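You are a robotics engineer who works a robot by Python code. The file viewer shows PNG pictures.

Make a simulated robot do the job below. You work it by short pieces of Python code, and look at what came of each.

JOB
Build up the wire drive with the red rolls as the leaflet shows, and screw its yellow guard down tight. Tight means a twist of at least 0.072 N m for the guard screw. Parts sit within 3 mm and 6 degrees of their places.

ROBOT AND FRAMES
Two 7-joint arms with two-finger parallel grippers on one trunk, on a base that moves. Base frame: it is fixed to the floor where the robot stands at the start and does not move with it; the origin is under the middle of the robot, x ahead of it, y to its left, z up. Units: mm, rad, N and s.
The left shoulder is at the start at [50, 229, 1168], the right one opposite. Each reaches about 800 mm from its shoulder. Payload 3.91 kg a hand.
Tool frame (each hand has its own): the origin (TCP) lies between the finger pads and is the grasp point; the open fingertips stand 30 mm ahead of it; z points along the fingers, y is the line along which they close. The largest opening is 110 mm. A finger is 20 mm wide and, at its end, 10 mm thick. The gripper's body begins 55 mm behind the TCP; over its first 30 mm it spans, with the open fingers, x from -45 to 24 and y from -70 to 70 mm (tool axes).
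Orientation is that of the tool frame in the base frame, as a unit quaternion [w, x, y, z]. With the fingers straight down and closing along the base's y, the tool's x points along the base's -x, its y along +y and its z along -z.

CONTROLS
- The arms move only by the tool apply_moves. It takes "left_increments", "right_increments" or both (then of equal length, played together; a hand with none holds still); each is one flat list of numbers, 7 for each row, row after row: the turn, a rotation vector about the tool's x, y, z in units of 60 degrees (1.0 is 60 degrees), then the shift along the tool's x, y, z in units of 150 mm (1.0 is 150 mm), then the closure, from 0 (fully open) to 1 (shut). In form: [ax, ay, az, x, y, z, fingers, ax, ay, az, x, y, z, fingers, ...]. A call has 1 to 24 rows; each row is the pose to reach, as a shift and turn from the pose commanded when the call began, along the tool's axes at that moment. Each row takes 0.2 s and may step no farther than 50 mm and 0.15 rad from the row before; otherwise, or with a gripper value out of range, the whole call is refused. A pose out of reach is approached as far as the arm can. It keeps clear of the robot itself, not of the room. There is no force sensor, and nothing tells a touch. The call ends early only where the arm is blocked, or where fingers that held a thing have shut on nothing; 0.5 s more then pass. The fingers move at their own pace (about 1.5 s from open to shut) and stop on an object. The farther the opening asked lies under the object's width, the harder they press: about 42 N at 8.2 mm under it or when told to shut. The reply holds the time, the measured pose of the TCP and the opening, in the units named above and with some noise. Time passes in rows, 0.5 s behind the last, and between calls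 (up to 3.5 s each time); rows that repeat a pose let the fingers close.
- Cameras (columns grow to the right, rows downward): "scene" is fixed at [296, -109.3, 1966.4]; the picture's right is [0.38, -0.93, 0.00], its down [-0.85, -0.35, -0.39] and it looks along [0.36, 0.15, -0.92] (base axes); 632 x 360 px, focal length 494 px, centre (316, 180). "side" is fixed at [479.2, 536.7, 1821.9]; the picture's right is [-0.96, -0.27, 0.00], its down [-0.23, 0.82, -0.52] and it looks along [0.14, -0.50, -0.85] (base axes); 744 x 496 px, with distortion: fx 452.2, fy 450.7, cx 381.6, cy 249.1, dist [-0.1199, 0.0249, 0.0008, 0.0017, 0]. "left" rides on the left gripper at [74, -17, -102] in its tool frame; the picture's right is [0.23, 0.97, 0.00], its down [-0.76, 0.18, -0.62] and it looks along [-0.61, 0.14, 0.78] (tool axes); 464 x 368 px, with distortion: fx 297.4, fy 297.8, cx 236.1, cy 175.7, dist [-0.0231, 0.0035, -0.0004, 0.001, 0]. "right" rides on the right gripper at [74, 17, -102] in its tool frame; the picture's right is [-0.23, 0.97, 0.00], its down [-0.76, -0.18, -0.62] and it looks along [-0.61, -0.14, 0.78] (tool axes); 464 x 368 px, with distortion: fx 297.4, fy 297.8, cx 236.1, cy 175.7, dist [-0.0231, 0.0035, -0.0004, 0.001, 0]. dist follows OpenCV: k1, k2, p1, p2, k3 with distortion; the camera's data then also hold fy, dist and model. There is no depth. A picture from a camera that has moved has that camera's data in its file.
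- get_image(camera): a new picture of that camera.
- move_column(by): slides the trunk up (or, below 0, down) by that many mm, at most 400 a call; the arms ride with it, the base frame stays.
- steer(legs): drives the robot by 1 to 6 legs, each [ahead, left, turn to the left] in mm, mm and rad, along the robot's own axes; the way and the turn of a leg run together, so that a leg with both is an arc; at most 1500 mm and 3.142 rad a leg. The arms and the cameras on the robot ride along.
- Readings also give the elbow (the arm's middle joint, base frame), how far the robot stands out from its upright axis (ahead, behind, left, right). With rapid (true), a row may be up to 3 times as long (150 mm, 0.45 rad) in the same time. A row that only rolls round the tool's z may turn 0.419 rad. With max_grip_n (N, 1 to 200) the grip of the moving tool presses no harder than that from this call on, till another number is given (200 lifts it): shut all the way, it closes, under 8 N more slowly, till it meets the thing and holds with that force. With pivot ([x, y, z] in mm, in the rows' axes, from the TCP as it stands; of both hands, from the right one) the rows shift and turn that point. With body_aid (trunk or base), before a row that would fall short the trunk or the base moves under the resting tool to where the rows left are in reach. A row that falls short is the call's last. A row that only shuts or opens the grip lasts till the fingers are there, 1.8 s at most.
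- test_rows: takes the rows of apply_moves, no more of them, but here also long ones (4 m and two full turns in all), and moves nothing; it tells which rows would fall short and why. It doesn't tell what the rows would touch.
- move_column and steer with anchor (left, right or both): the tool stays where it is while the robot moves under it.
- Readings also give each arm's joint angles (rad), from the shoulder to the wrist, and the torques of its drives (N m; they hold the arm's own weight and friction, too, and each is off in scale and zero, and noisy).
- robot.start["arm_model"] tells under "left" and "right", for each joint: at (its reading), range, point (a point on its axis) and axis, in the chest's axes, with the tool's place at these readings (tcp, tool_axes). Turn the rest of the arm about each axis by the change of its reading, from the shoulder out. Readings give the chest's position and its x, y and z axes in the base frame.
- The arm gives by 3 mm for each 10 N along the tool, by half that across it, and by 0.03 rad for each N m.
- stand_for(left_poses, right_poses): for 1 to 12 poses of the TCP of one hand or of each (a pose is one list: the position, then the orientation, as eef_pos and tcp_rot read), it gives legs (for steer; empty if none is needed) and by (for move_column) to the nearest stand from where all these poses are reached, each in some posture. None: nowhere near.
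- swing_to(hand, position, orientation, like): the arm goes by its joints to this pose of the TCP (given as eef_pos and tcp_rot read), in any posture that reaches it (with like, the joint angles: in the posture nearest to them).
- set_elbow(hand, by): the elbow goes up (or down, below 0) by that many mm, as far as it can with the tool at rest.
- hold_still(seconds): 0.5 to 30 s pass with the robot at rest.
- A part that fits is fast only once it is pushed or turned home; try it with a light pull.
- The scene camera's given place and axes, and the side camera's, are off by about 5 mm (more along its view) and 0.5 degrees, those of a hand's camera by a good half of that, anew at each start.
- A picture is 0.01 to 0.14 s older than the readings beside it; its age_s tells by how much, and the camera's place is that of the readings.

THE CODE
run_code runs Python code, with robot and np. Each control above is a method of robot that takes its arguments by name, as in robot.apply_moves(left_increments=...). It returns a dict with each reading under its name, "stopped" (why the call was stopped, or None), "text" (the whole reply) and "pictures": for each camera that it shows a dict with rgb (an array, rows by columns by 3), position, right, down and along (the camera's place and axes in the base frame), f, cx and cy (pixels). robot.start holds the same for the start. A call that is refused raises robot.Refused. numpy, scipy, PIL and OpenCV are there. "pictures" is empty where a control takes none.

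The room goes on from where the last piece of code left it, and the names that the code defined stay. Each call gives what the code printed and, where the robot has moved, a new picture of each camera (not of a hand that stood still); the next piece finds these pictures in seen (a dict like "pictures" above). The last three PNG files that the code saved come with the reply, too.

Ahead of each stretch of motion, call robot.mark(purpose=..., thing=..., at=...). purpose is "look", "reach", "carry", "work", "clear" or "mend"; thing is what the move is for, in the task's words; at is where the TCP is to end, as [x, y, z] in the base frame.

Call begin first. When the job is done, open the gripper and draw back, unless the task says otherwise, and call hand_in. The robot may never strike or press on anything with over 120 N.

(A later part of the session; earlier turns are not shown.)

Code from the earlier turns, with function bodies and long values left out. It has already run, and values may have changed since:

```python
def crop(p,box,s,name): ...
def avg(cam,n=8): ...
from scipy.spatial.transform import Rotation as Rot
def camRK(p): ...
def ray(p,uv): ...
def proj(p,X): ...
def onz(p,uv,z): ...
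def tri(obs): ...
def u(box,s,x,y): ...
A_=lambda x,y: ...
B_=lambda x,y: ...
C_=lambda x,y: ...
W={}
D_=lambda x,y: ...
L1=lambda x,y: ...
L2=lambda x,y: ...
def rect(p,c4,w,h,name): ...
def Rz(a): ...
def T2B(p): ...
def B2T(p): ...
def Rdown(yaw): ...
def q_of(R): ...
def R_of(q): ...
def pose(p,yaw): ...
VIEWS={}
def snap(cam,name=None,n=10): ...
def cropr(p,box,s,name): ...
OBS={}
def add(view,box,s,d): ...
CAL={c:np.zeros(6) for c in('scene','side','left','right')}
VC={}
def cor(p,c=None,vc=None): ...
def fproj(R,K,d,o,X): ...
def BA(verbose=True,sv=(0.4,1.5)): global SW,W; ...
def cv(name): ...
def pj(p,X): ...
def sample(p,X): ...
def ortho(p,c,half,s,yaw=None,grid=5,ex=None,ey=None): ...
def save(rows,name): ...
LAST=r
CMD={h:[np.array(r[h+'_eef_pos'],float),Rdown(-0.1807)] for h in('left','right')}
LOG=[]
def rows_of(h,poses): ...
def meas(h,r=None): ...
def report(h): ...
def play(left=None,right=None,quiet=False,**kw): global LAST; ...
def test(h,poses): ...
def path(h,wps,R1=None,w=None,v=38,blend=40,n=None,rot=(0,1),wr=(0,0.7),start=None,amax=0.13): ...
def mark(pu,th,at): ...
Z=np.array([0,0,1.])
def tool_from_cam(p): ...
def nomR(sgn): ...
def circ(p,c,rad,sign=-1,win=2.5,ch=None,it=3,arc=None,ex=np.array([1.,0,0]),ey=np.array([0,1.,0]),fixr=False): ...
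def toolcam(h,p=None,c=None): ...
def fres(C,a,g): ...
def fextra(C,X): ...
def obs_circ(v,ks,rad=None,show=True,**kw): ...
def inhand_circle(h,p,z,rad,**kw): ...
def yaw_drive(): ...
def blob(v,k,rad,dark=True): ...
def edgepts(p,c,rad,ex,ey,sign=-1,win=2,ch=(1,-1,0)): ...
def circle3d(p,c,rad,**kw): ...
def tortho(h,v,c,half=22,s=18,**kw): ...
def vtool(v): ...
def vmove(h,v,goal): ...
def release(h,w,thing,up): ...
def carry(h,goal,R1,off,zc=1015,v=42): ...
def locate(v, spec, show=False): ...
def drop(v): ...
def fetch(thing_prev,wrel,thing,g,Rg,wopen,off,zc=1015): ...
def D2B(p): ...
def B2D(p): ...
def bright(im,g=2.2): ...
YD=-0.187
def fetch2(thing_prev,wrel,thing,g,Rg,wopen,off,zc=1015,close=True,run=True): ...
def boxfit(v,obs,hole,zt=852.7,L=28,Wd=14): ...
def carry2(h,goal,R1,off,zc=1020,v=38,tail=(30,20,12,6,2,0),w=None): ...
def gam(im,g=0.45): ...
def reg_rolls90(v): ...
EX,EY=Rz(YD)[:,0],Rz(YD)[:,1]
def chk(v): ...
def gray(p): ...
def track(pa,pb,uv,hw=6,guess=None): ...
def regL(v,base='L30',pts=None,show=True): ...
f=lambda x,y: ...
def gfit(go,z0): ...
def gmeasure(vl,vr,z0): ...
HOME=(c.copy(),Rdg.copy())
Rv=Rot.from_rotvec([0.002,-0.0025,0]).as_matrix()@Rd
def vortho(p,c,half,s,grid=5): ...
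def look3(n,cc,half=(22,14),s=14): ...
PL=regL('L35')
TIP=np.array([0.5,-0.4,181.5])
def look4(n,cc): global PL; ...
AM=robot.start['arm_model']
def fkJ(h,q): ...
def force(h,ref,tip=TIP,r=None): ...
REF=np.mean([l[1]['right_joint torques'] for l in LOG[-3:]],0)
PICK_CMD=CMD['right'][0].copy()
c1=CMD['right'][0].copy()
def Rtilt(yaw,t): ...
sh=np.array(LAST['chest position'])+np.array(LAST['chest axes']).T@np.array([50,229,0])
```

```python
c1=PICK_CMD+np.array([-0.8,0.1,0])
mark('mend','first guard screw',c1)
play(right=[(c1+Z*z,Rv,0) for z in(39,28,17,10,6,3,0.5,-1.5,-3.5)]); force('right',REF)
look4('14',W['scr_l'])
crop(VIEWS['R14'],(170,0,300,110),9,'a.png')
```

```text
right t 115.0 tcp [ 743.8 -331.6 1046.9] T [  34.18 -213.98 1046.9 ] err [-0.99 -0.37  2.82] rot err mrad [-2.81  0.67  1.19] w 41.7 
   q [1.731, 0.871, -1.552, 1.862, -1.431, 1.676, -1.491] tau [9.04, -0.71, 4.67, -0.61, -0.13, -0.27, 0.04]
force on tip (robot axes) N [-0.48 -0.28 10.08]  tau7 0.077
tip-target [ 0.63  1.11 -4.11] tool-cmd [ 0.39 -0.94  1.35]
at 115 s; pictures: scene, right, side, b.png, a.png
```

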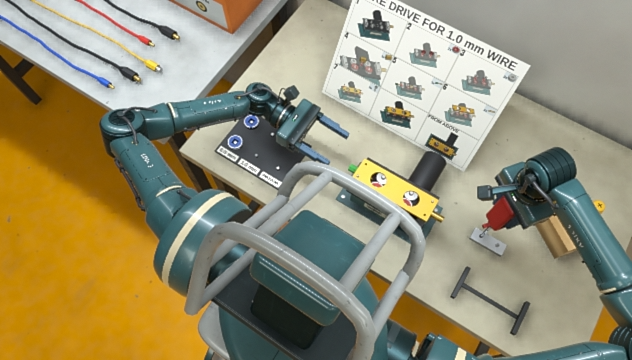

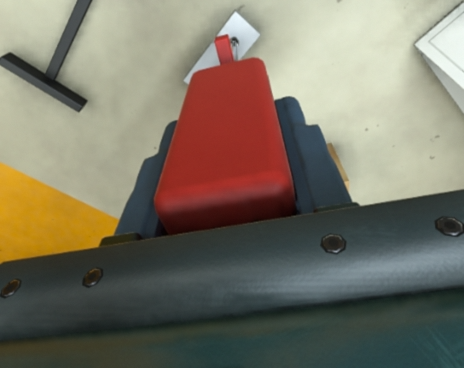

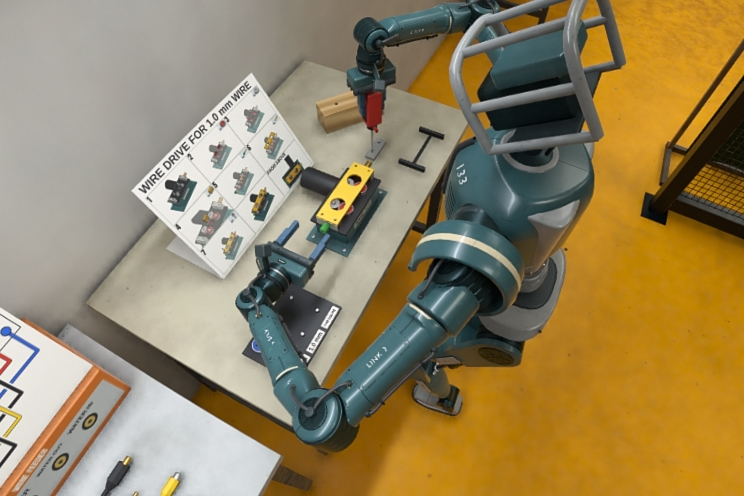

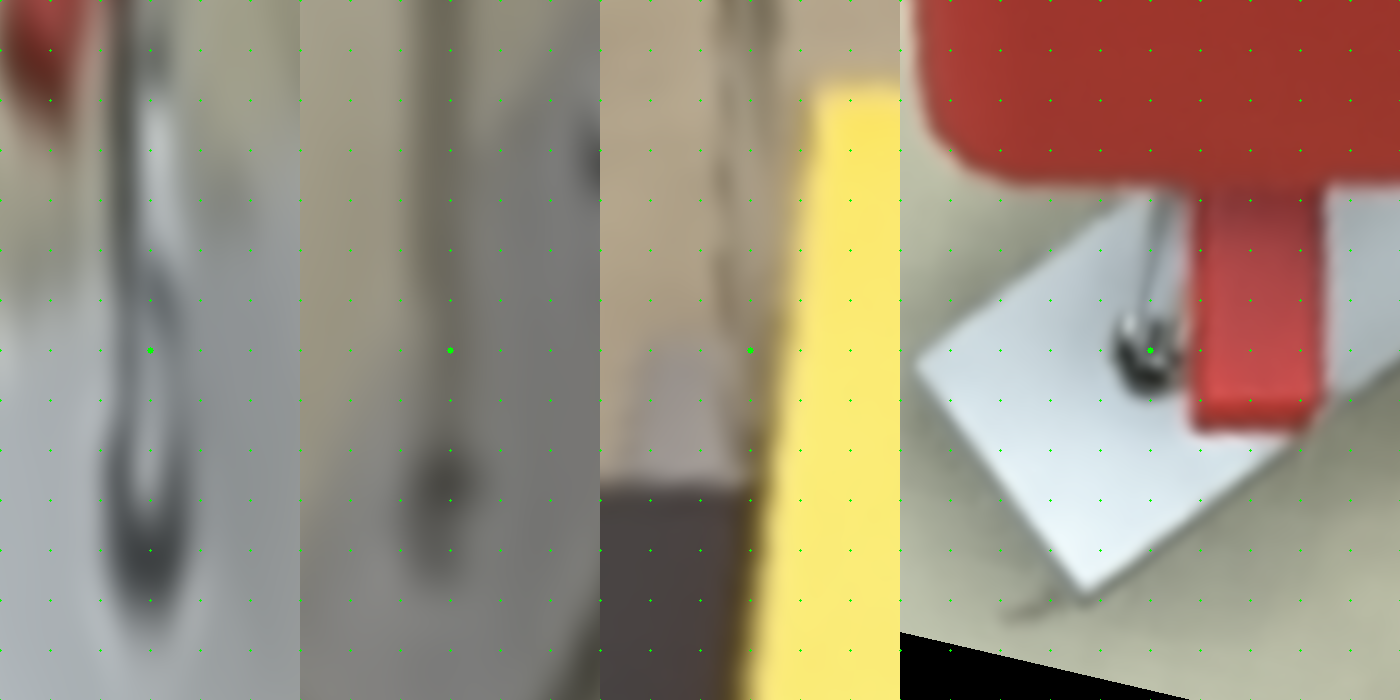

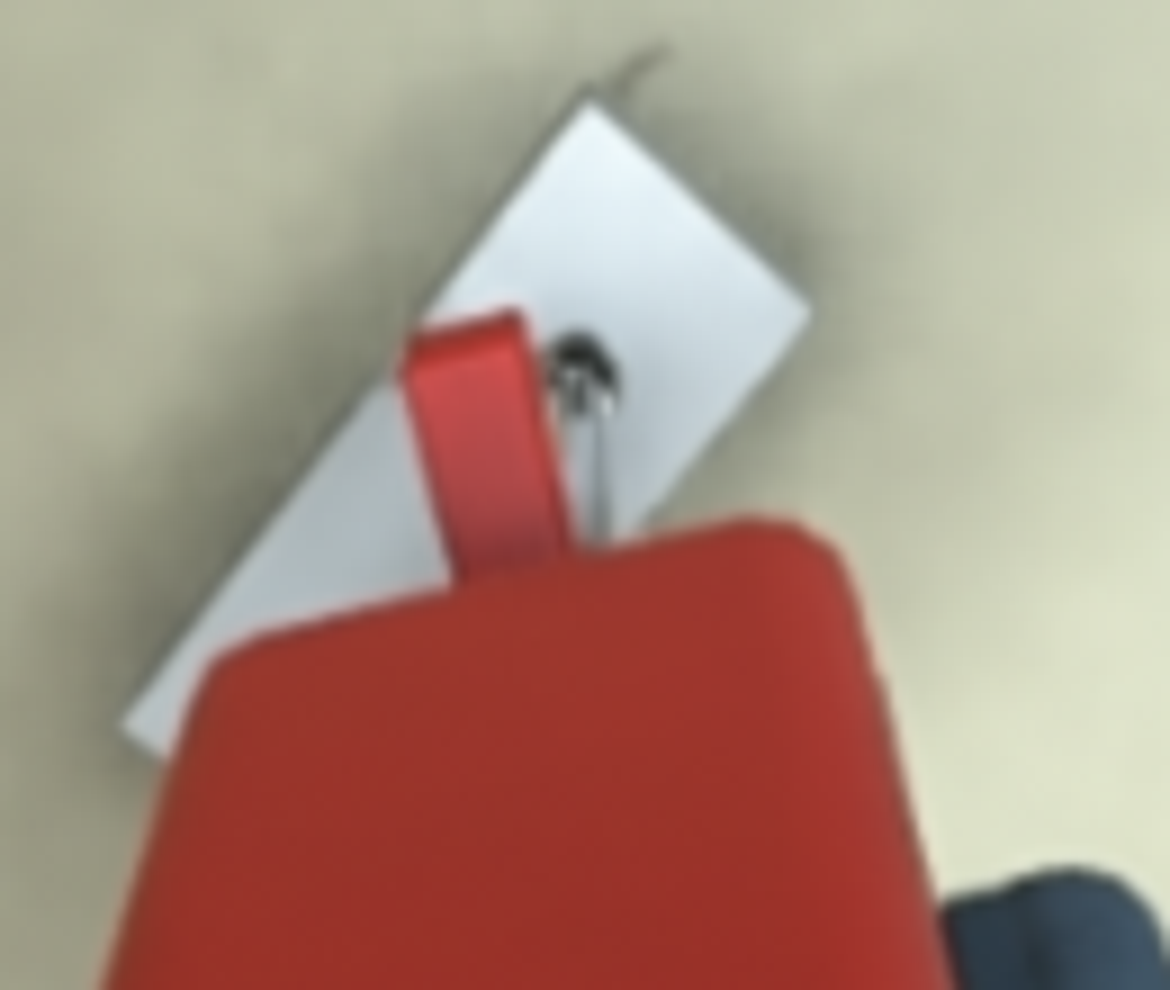

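```python
print(np.abs(np.asarray(seen['right']['rgb']).astype(float)-VIEWS['R14']['rgb'])[30:60,225:245].max())
play(right=[(c1+Z*z,Rv,0) for z in(-5.5,-7.5)]); force('right',REF)
look4('15',W['scr_l'])
crop(VIEWS['R15'],(170,0,300,110),9,'a.png')
```

```text
3.5
right t 115.7 tcp [ 744.5 -332.1 1045.5] T [  34.96 -214.34 1045.5 ] err [-0.29 -0.87  5.42] rot err mrad [-1.58 -6.44  3.02] w 41.7 
   q [1.728, 0.874, -1.55, 1.869, -1.438, 1.672, -1.489] tau [7.23, -0.1, 2.59, -0.8, 0.1, -0.16, -0.01]
force on tip (robot axes) N [ 0.01 -0.24 15.6 ]  tau7 0.027
tip-target [ 0.63 -0.36 -5.22] tool-cmd [-0.43 -2.26  4.23]
at 120 s; pictures: scene, side, b.png, a.png
```

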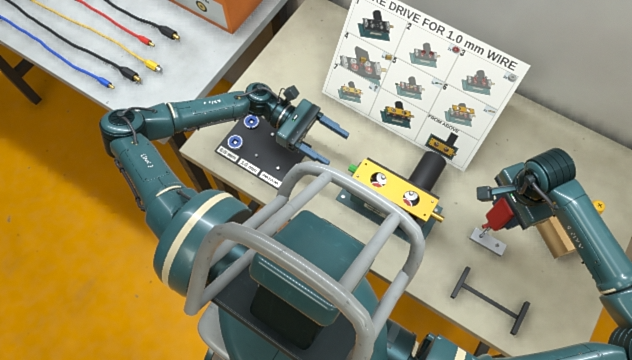

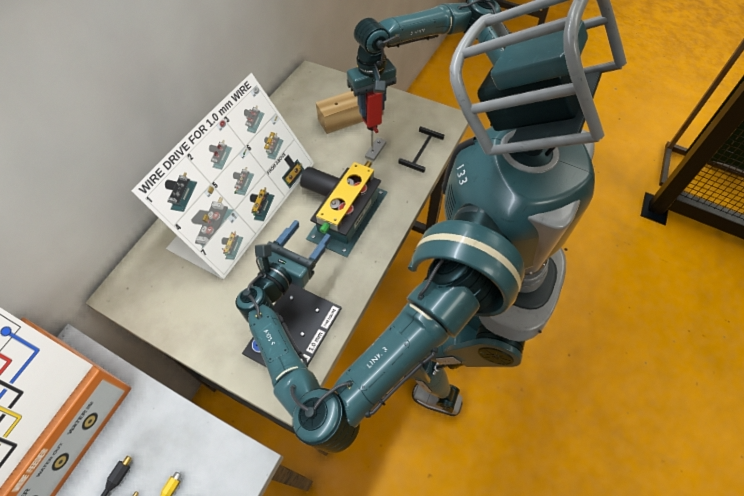

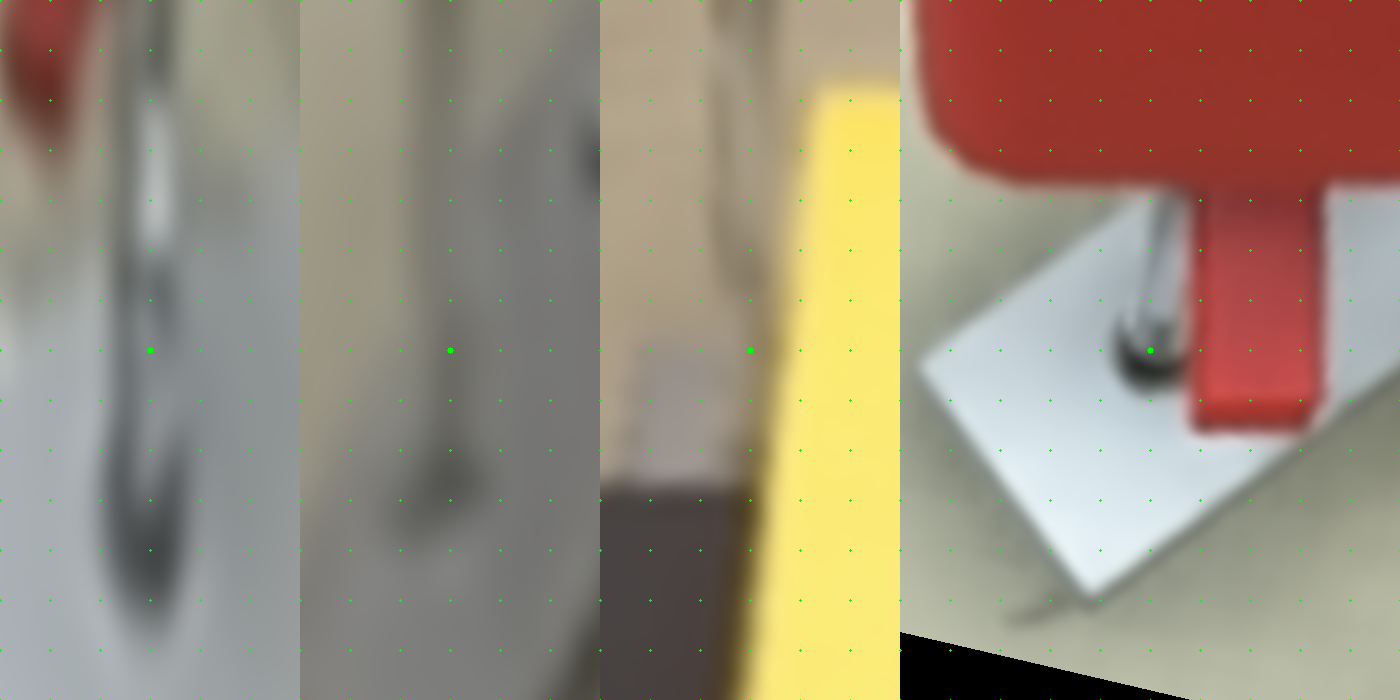

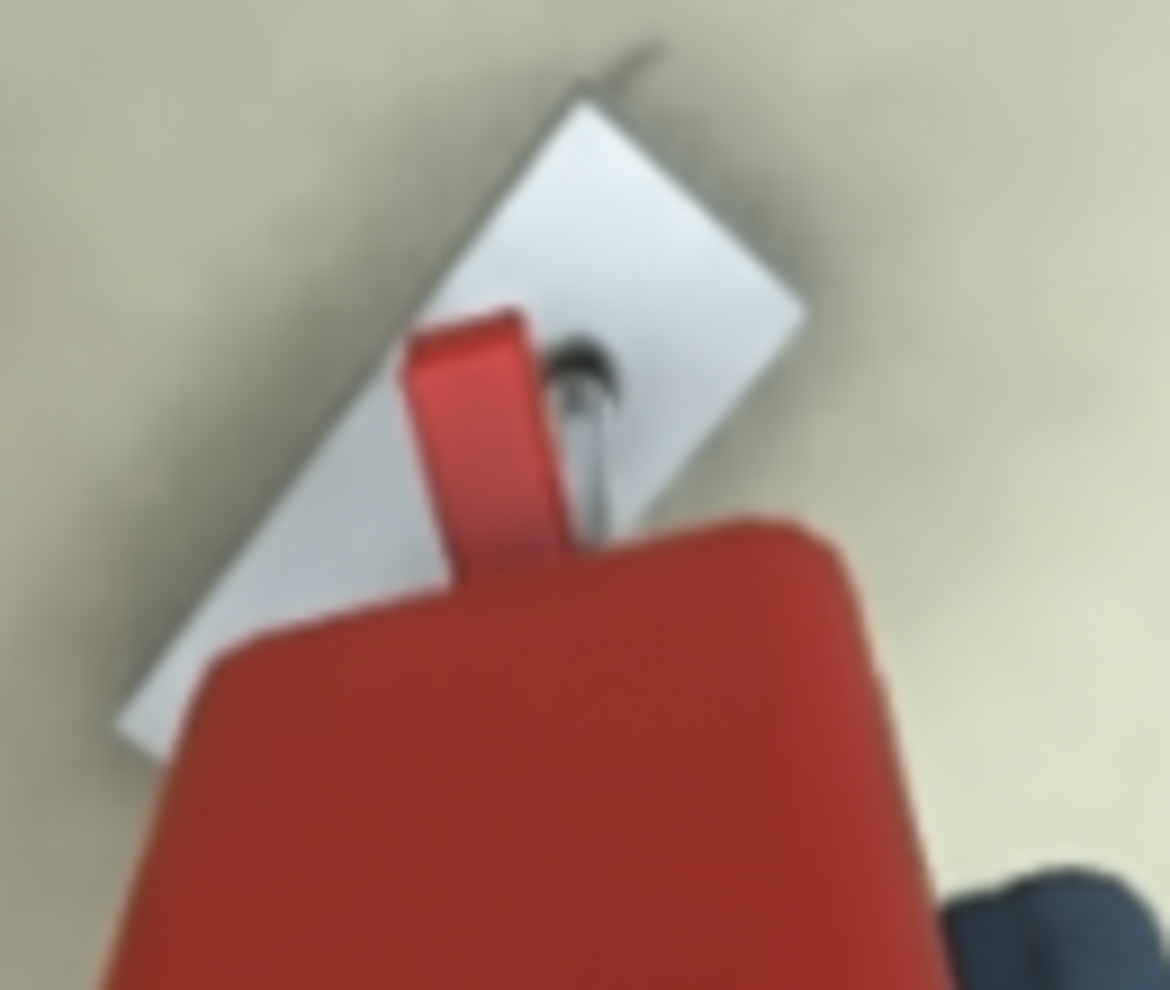

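```python
mark('carry','first guard screw',c1+Z*45)
play(right=[(c1+Z*z,Rv,0) for z in(-3,1,4,8,13,20,28,37,45)])
look4('16',W['scr_l']+Z*25)
crop(VIEWS['LL16'],(175,0,235,55),16,'a.png')
```

```text
right t 122.5 tcp [ 746.  -331.3 1092.3] T [  36.28 -213.27 1092.3 ] err [ 1.21 -0.07 -0.28] rot err mrad [-0.17  1.69  1.2 ] w 41.7 
   q [1.815, 0.85, -1.522, 1.817, -1.354, 1.756, -1.499] tau [13.07, -0.44, 7.41, -1.53, -0.01, -0.09, -0.01]
tip-target [ 2.07  0.64 16.64] tool-cmd [ 2.16 -1.92 -1.41]
at 123 s; pictures: scene, right, side, b.png, a.png
```

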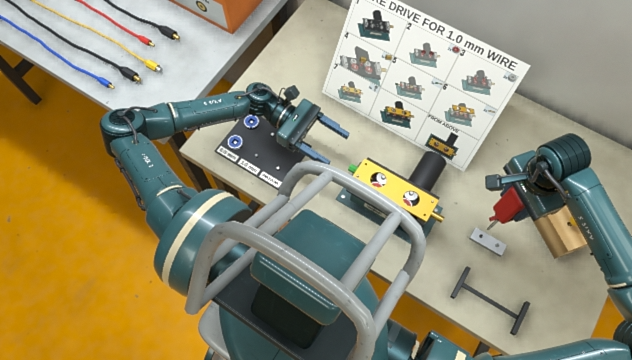

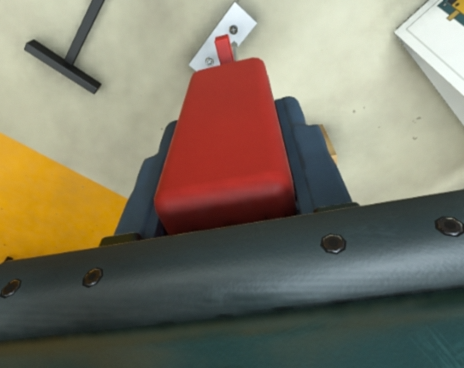

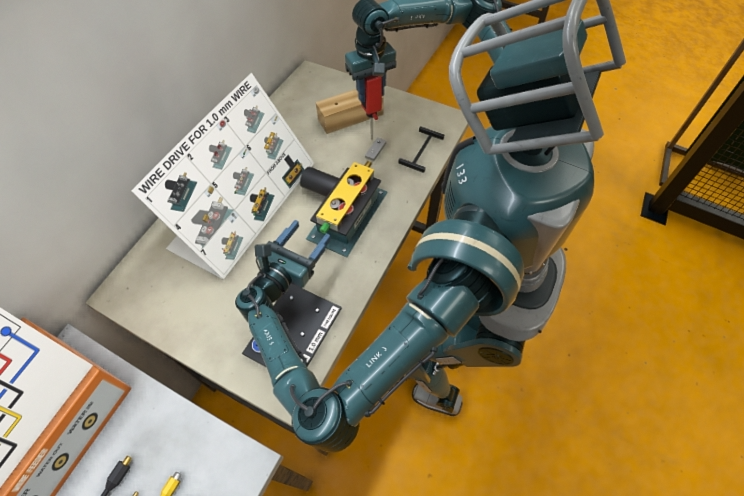

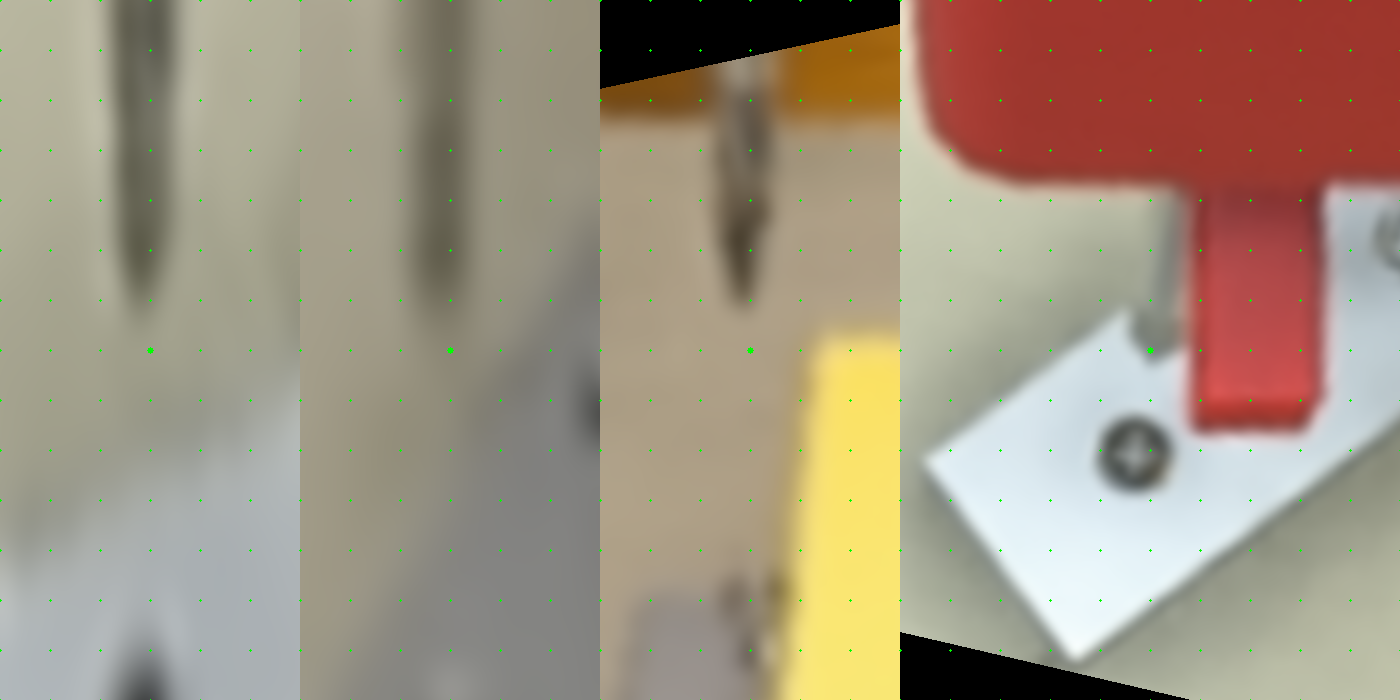

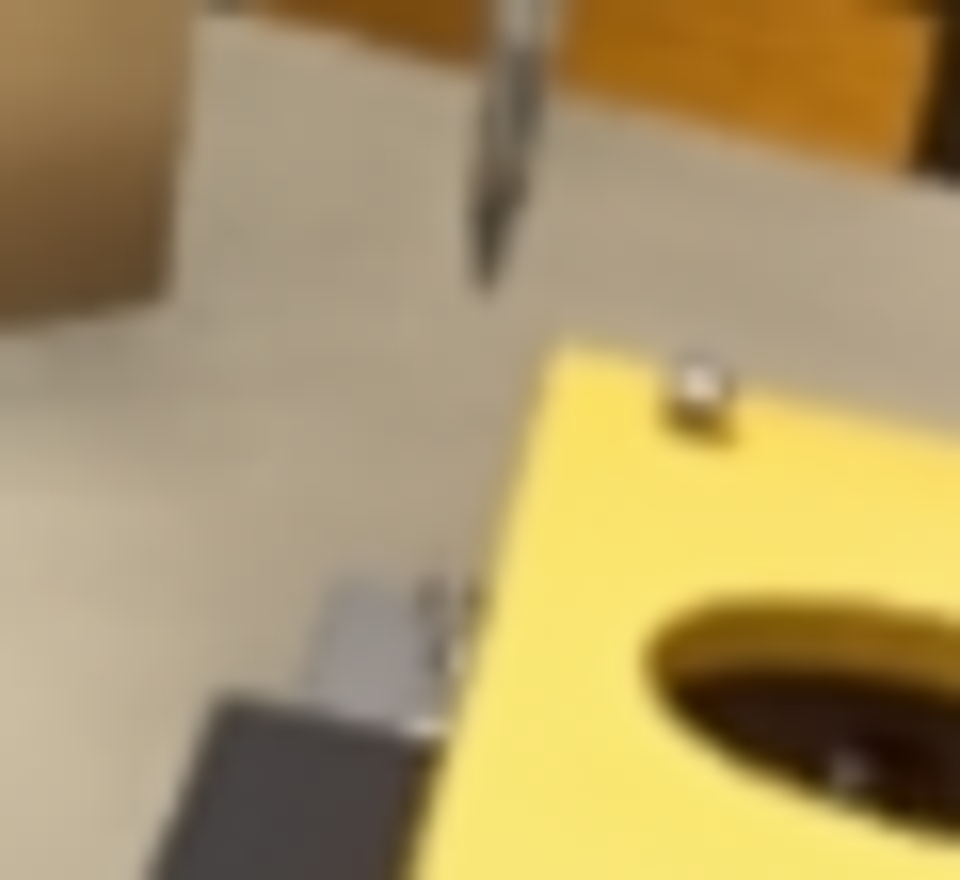

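```python
Hc=HOME[0]+HOME[1]@np.array([-0.8,-0.3,0]); up=-HOME[1][:,2]; p0=CMD['right'][0]
mark('mend','red screwdriver',Hc+up*78)
play(right=path('right',[np.r_[p0[:2],1135],Hc+up*102,Hc+up*78],HOME[1],v=28,blend=35))
def at_stand(n):
    snap('right','R'+n); VC['R'+n]=np.zeros(6); pt,Rt=vtool('R'+n); print(pt+Rt@TIP-W['red_hole'],Rt.T@(W['red_hole']-pt))
    for cam,v in(('scene','SC'),('side','SD')): snap(cam,v+n); VC[v+n]=VC[v]
    save([[vortho(cv(v+n),W['red_hole']+Z*15,(35,15),10) for v in('SC','SD')]+[tortho('right','R'+n,[0,0,(Rt.T@(W['red_hole']-pt))[2]-1],(35,25),10)]],'b.png')
TIP=np.array([0.5,-0.3,179.5]); at_stand('17')
```

```text
right t 126.0 tcp [ 886.8 -438.7 1113.3] T [ 194.59 -292.62 1113.3 ] err [ 1.38 -2.28 -1.31] rot err mrad [3.46 3.73 1.19] w 41.7 
   q [1.799, 0.553, -1.541, 0.904, -1.517, 1.805, -2.133] tau [17.23, -0.59, 5.61, -0.64, -0.05, -0.11, -0.06]
[ 0.54  0.92 14.16] [  0.31  -1.33 193.66]
at 126 s; pictures: scene, right, side, b.png
```

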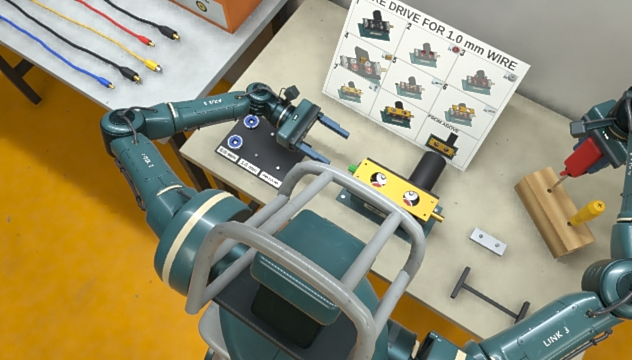

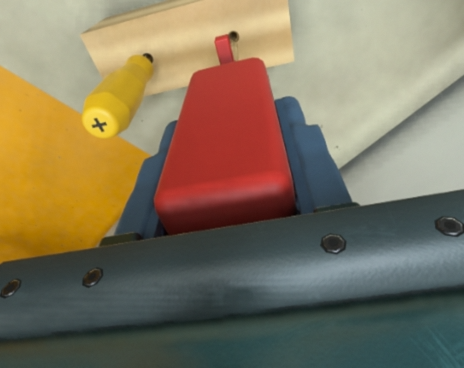

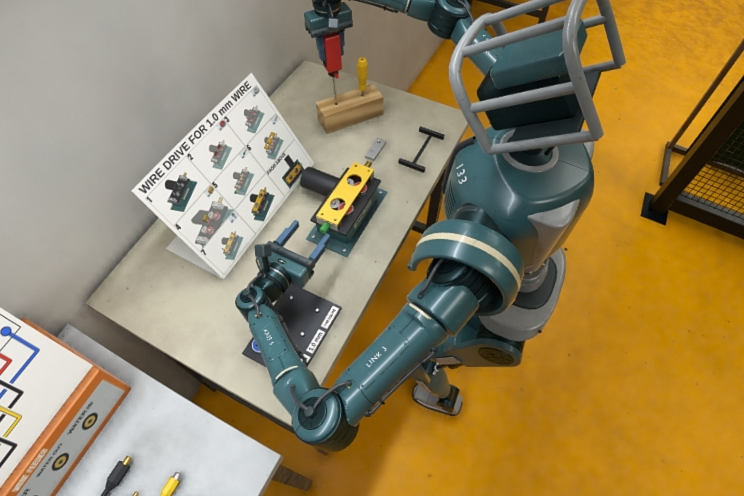

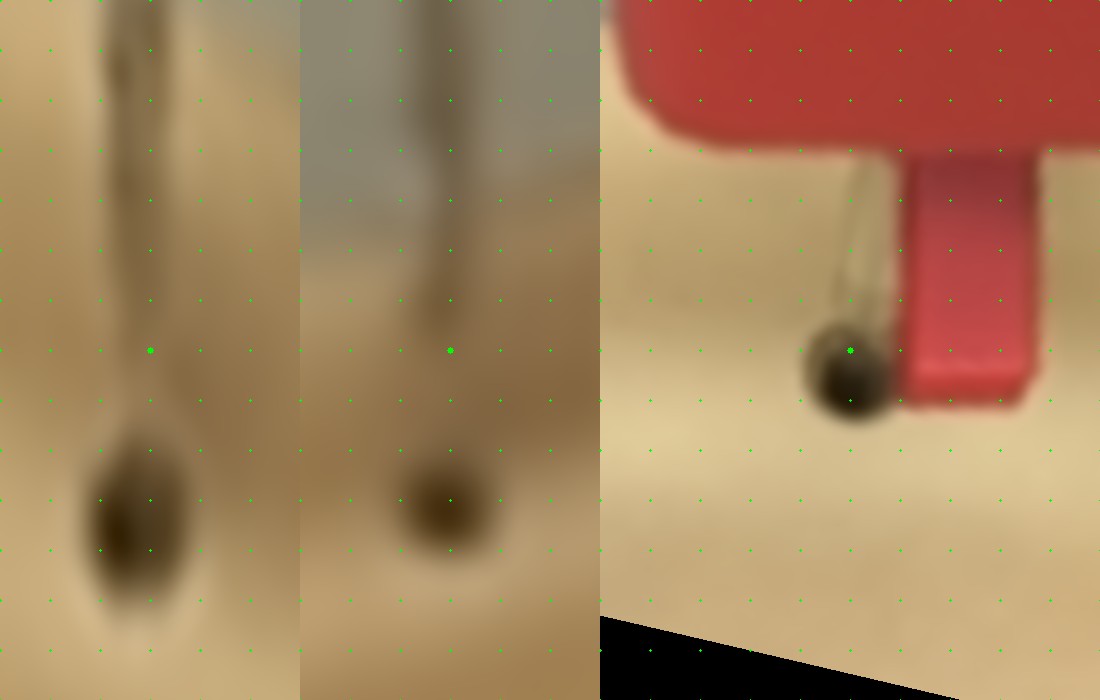

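```python
Hc=HOME[0]+HOME[1]@np.array([-0.2,-0.3,0]); REFS=np.array(LAST['right_joint torques'])
mark('mend','red screwdriver',Hc)
play(right=[(Hc+up*z,HOME[1],0) for z in(73,66,58,47,34,21,11,4,0)]); F=force('right',[16.9,0,6.1,-0.8,-0.03,-0.11,-0.06])
assert meas('right')[0][2]-Hc[2]<2.5
mark('clear','red screwdriver',Hc+up*95)
play(right=[(Hc,HOME[1],68)]+[(Hc+up*z,HOME[1],68) for z in(8,24,48,74,95)])
p=snap('right','R18'); VC['R18']=np.zeros(6); crop(p,(120,0,350,200),4,'a.png')
Rs=Rot.from_rotvec([0.002,-0.003,0.003]).as_matrix()@Rdown(YD-np.pi/2)
hv=np.r_[W['scr_l'][:2],912]; offR=np.array([0,-2.0,-2.0]); c=hv-offR; p0=CMD['right'][0]
ps=path('right',[p0+Z*14+(c-p0)*[0.15,0.15,0],np.r_[(p0+(c-p0)*0.75)[:2],1125],c+Z*130,c+Z*18],Rs,w=26,v=34,blend=45,rot=(0.15,0.85),wr=(0.25,0.7))[:-1]+[(c+Z*z,Rs,26) for z in(16,8,3,0)]
print(len(ps),np.array([B2D(x[0]) for x in ps]))
```

```text
right t 128.1 tcp [ 884.5 -438.1 1035.7] T [ 192.22 -292.46 1035.7 ] err [-1.25 -1.31 -0.9 ] rot err mrad [3.46 3.73 1.19] w 41.7 
   q [1.688, 0.616, -1.595, 1.023, -1.518, 1.653, -2.082] tau [16.66, 0.31, 6.06, -0.88, -0.01, -0.09, -0.02]
force on tip (robot axes) N [0.06 0.02 0.25]  tau7 0.04
right t 130.4 tcp [ 883.8 -436.8 1128.8] T [ 191.29 -291.31 1128.8 ] err [-1.06 -1.   -2.8 ] rot err mrad [3.46 3.73 1.19] w 67.6 
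   q [1.838, 0.545, -1.559, 0.888, -1.494, 1.827, -2.136] tau [15.06, 0.09, 4.76, -0.42, -0.08, -0.17, 0.01]
18 [[ 192.08 -291.95  190.41]
 [ 182.4  -287.24  195.81]
 [ 166.29 -279.42  197.63]
 [ 144.74 -268.94  195.13]
 [ 118.1  -256.    189.55]
 [  92.66 -243.64  179.47]
 [  71.57 -233.39  160.76]
 [  56.77 -226.2   135.6 ]
 [  46.52 -221.21  107.74]
 [  40.71 -218.39   78.34]
 [  39.36 -217.73   48.27]
 [  39.36 -217.73   24.15]
 [  39.36 -217.73    6.07]
 [  39.36 -217.73   -5.99]
 [  39.36 -217.73  -14.02]
 [  39.36 -217.73  -22.02]
 [  39.36 -217.73  -27.02]
 [  39.36 -217.73  -30.02]]
at 130 s; pictures: scene, right, side, a.png
```

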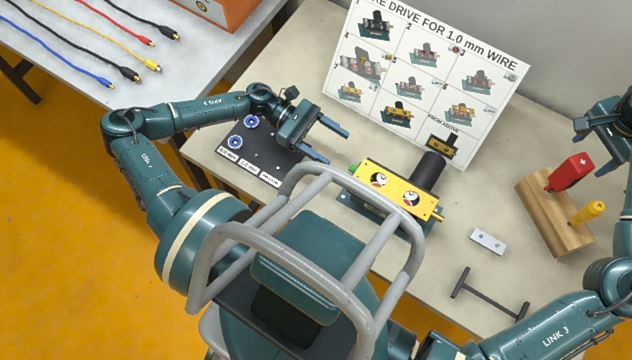

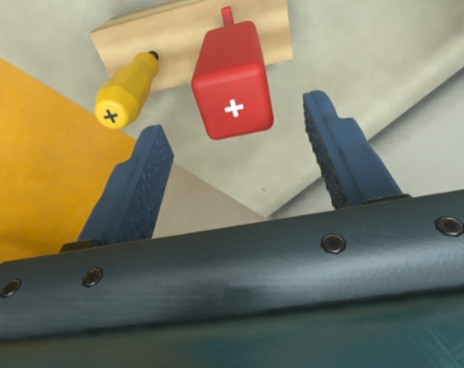

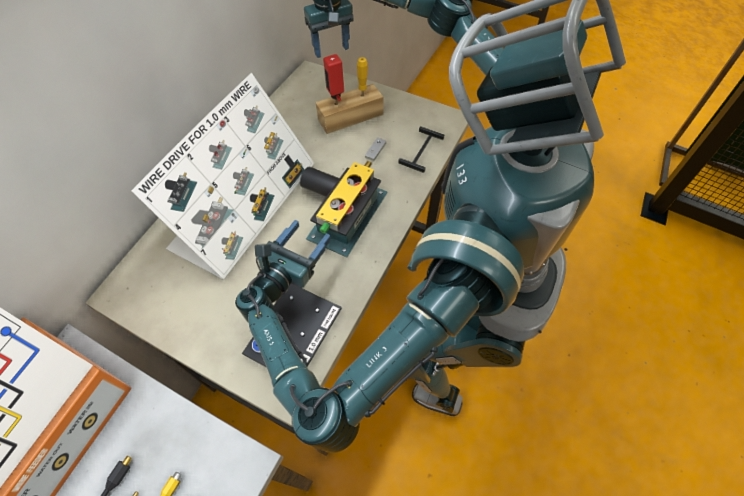

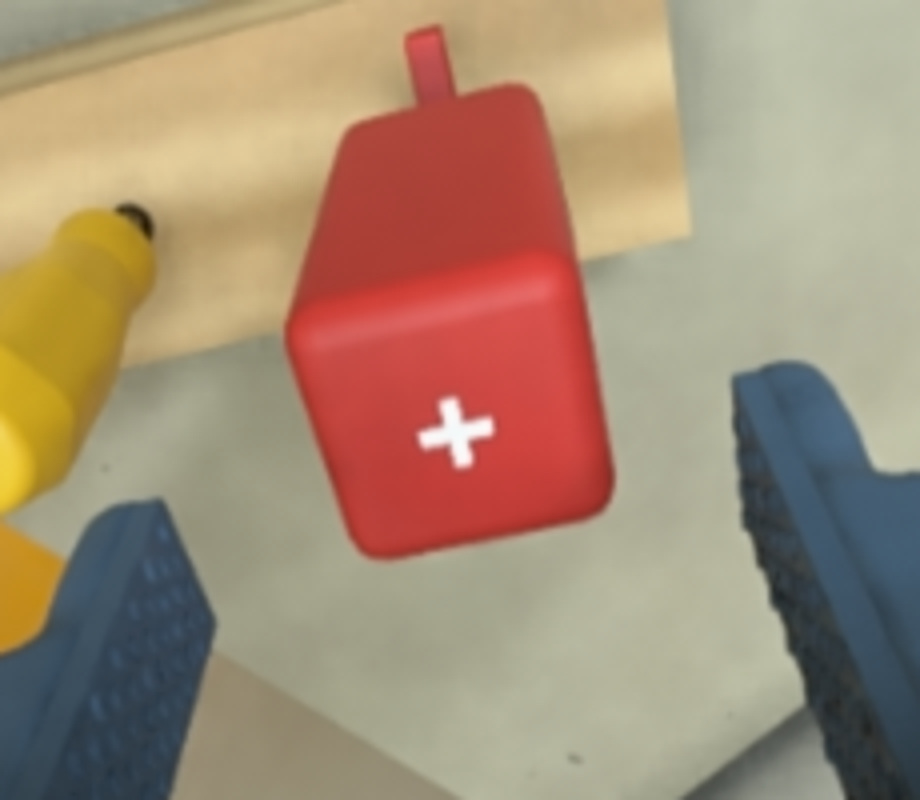

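```python
mark('reach','first guard screw',hv)
play(right=ps)
p=snap('right','R19'); VC['R19']=np.zeros(6); crop(p,(160,10,320,190),6.5,'a.png'); pt,Rt=vtool('R19'); print(pt-CMD['right'][0],Rt.T@(W['scr_l']-pt))
save([[tortho('right','R19',[-15,0,pt[2]-870.5],(45,22),12)]],'b.png')
```

```text
right t 134.4 tcp [ 742.5 -331.3  913.4] T [  32.84 -213.92  913.4 ] err [-1.83  0.01 -0.6 ] rot err mrad [-0.73  1.46 -0.14] w 26.1 
   q [1.532, 0.869, -1.73, 1.876, -1.653, 1.398, -0.55] tau [11.02, 0.31, 6.14, -0.14, -0.13, -0.19, 0.03]
[-2.35 -0.02 -2.25] [-1.49  2.69 43.72]
at 134 s; pictures: scene, right, side, a.png, b.png
```

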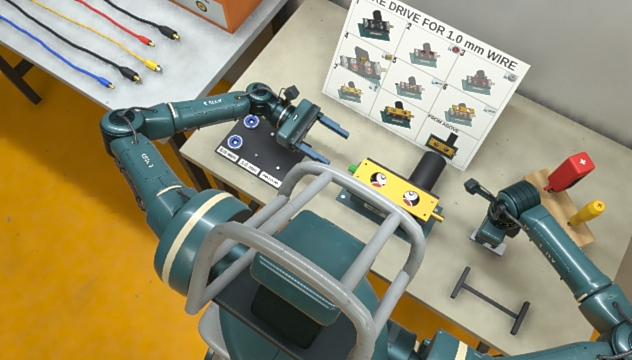

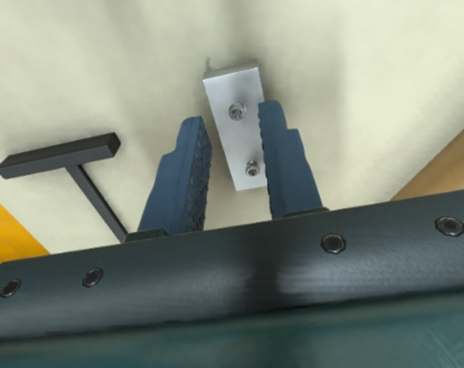

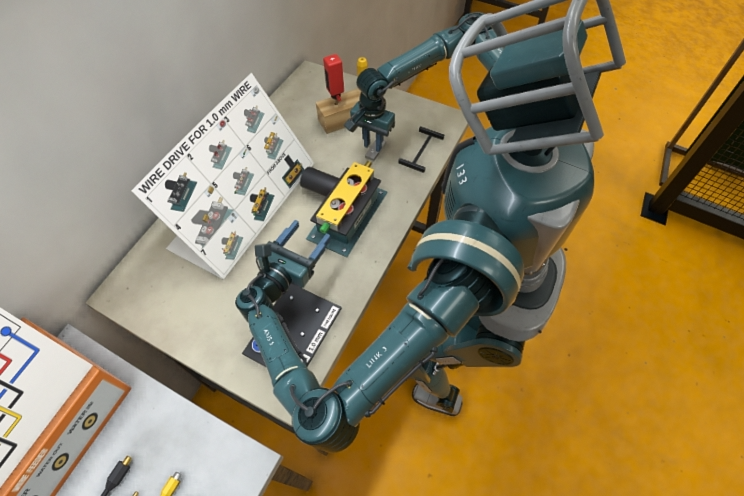

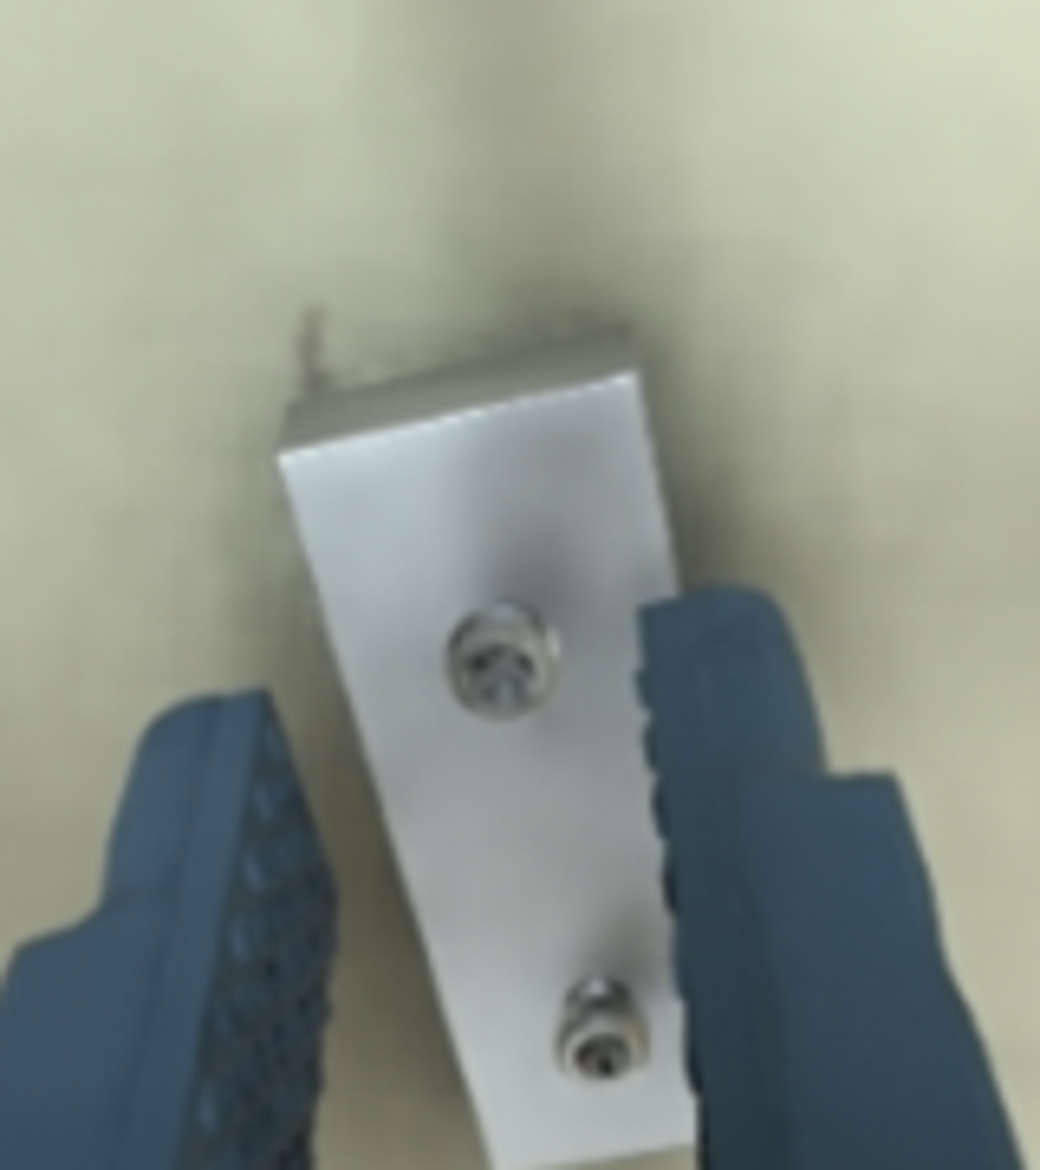

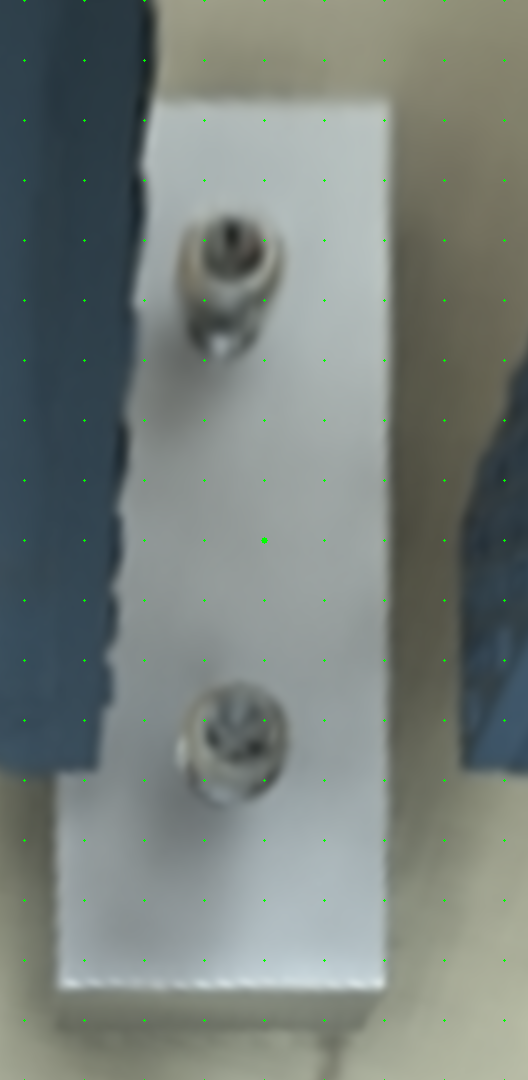

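```python
add('R19',(160,10),6.5,dict(h_nl=(278,456),h_fl=(639,370),h_nr=(499,1176)))
for v in('R9',): 
    if (v,'scr_l') in OBS: del OBS[(v,'scr_l')]
BA(False,sv=(0.6,2)); DC=(W['hole_nr']+W['hole_fl'])/2; print(CAL['right'],VC['R19'])
pt,Rt=vtool('R19')
for k in['h_nl','h_fl','h_nr']: print(k,W[k],B2D(W[k]),SW[k],Rt.T@(W[k]-pt))
ZR=np.mean([W[k][2] for k in['h_nl','h_fl','h_nr']]); HL=(W['h_nl']+W['h_fl'])/2-20*EY; HL[2]=ZR; HR=HL-40*EY; print(B2D(HL),Rt.T@(HL-pt))
g=HL+Z*31.8; c=CMD['right'][0]+g-pt; PICK2=c.copy()
mark('reach','first guard screw',g)
play(right=[(c+Z*z,Rs,26) for z in(16,10,5,1.5,0)]+[(c,Rs,0)],max_grip_n=22)
p=snap('right','R20'); VC['R20']=np.zeros(6); crop(p,(200,85,280,165),12,'a.png'); pt,Rt=vtool('R20'); print(pt-CMD['right'][0],Rt.T@(HL-pt))
save([[tortho('right','R20',[-15,0,23.5],(45,22),12)]],'b.png')
```

```text
[ 1.27  0.64  3.16  5.77 -2.45 -0.23] [ 0.23  0.51 -0.34  1.11 -0.58 -0.28]
h_nl [ 733.62 -311.05  860.56] [  25.11 -199.85  -83.39] [0.37 0.41 0.88] [ 18.86 -12.17  51.82]
h_fl [ 762.68 -316.53  861.49] [  54.68 -199.83  -82.45] [0.41 0.45 0.98] [18.81 17.4  50.89]
h_nr [ 718.95 -389.57  860.53] [  25.29 -279.73  -83.42] [0.44 0.63 0.99] [-61.02 -12.18  52.01]
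[  39.89 -219.84  -83.08] [-1.16  2.56 51.56]
right t 136.7 tcp [ 744.3 -332.4  893. ] T [  34.82 -214.67  893.  ] err [-2.33  0.63 -1.24] rot err mrad [-0.73  1.46 -0.14] w 7.9 
   q [1.494, 0.86, -1.745, 1.848, -1.686, 1.361, -0.56] tau [11.42, 0.85, 6.28, 0.03, -0.03, -0.08, -0.04]
[-1.32 -0.46 -2.03] [-0.07 -0.87 31.35]
at 137 s; pictures: scene, right, side, a.png, b.png
```

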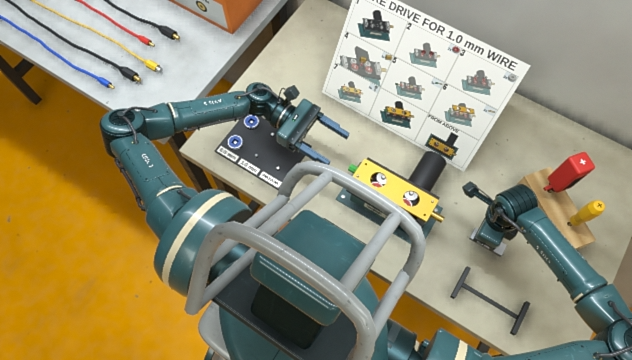

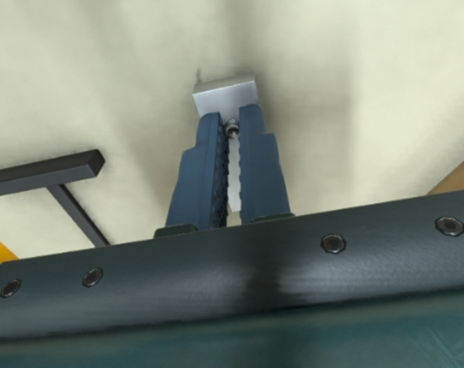

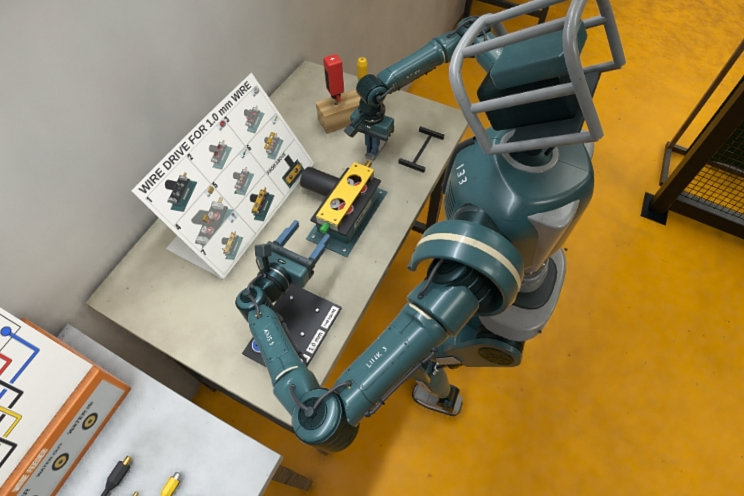

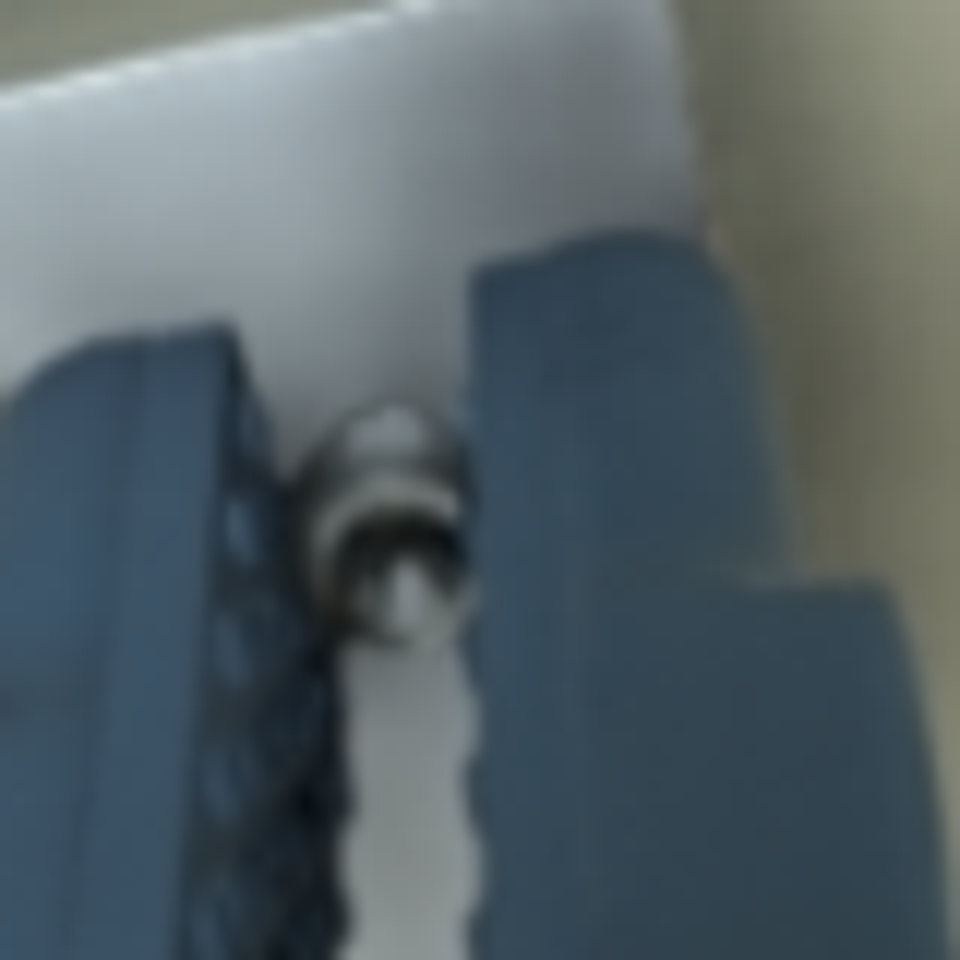

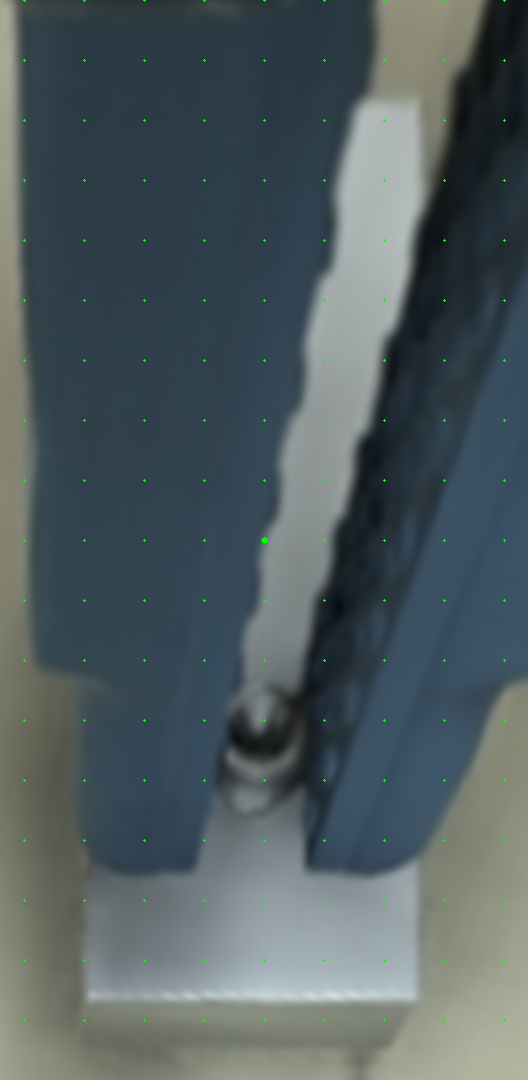

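```python
def carry_screw(tgt,offR,thing):
    p0=CMD['right'][0].copy(); c=tgt-offR
    ps=[(p0+Z*z,Rs,0) for z in(3,8,15)]+path('right',[np.r_[p0[:2],1022],np.r_[c[:2],1028],c+Z*8],Rs,v=36,blend=45,start=(p0+Z*15,Rs,0))[:-1]+[(c+Z*z,Rs,0) for z in(6,2,0)]
    print(len(ps)); mark('carry',thing,tgt); play(right=ps)
carry_screw(D2B([17.9,84.9,52]),np.array([0.3,-2.3,-2.0]),'first guard screw')
def slook(n,hole):
    for cam,v in(('right','R'),('left','LL')): snap(cam,v+n); VC[v+n]=np.zeros(6)
    global PL; PL=regL('LL'+n,show=False); pt,Rt=vtool('R'+n); print('tool D',B2D(pt),'tool-cmd',pt-CMD['right'][0],'hole in tool',Rt.T@(hole-pt))
    crop(VIEWS['R'+n],(100,0,340,170),5.5,'a.png')
    tc=toolcam('right',VIEWS['R'+n])
    save([[ortho(PL,hole+Z*12,(22,15),18,ex=Z,ey=EX),ortho(tc,[0,0,38],(22,15),18,ex=-Z,ey=np.array([0,1.,0]))]],'b.png')
GFL=D2B([17.9,84.9,4]); GNR=D2B([-17.9,-84.9,4])
slook('21',GFL)
```

```text
21
right t 141.2 tcp [779.4 -26.9 996.1] T [ 12.51  92.03 996.1 ] err [ 0.22  0.73 -1.84] rot err mrad [-3.28  4.54 -2.95] w 7.8 
   q [1.672, -0.023, -1.63, 1.415, -1.461, 1.527, -0.133] tau [13.0, 0.92, 6.42, -1.23, -0.07, -0.14, -0.06]
tool D [17.68 85.72 51.65] tool-cmd [ 0.24 -1.45 -2.35] hole in tool [-0.9   0.25 47.65]
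at 141 s; pictures: scene, right, side, a.png, b.png
```

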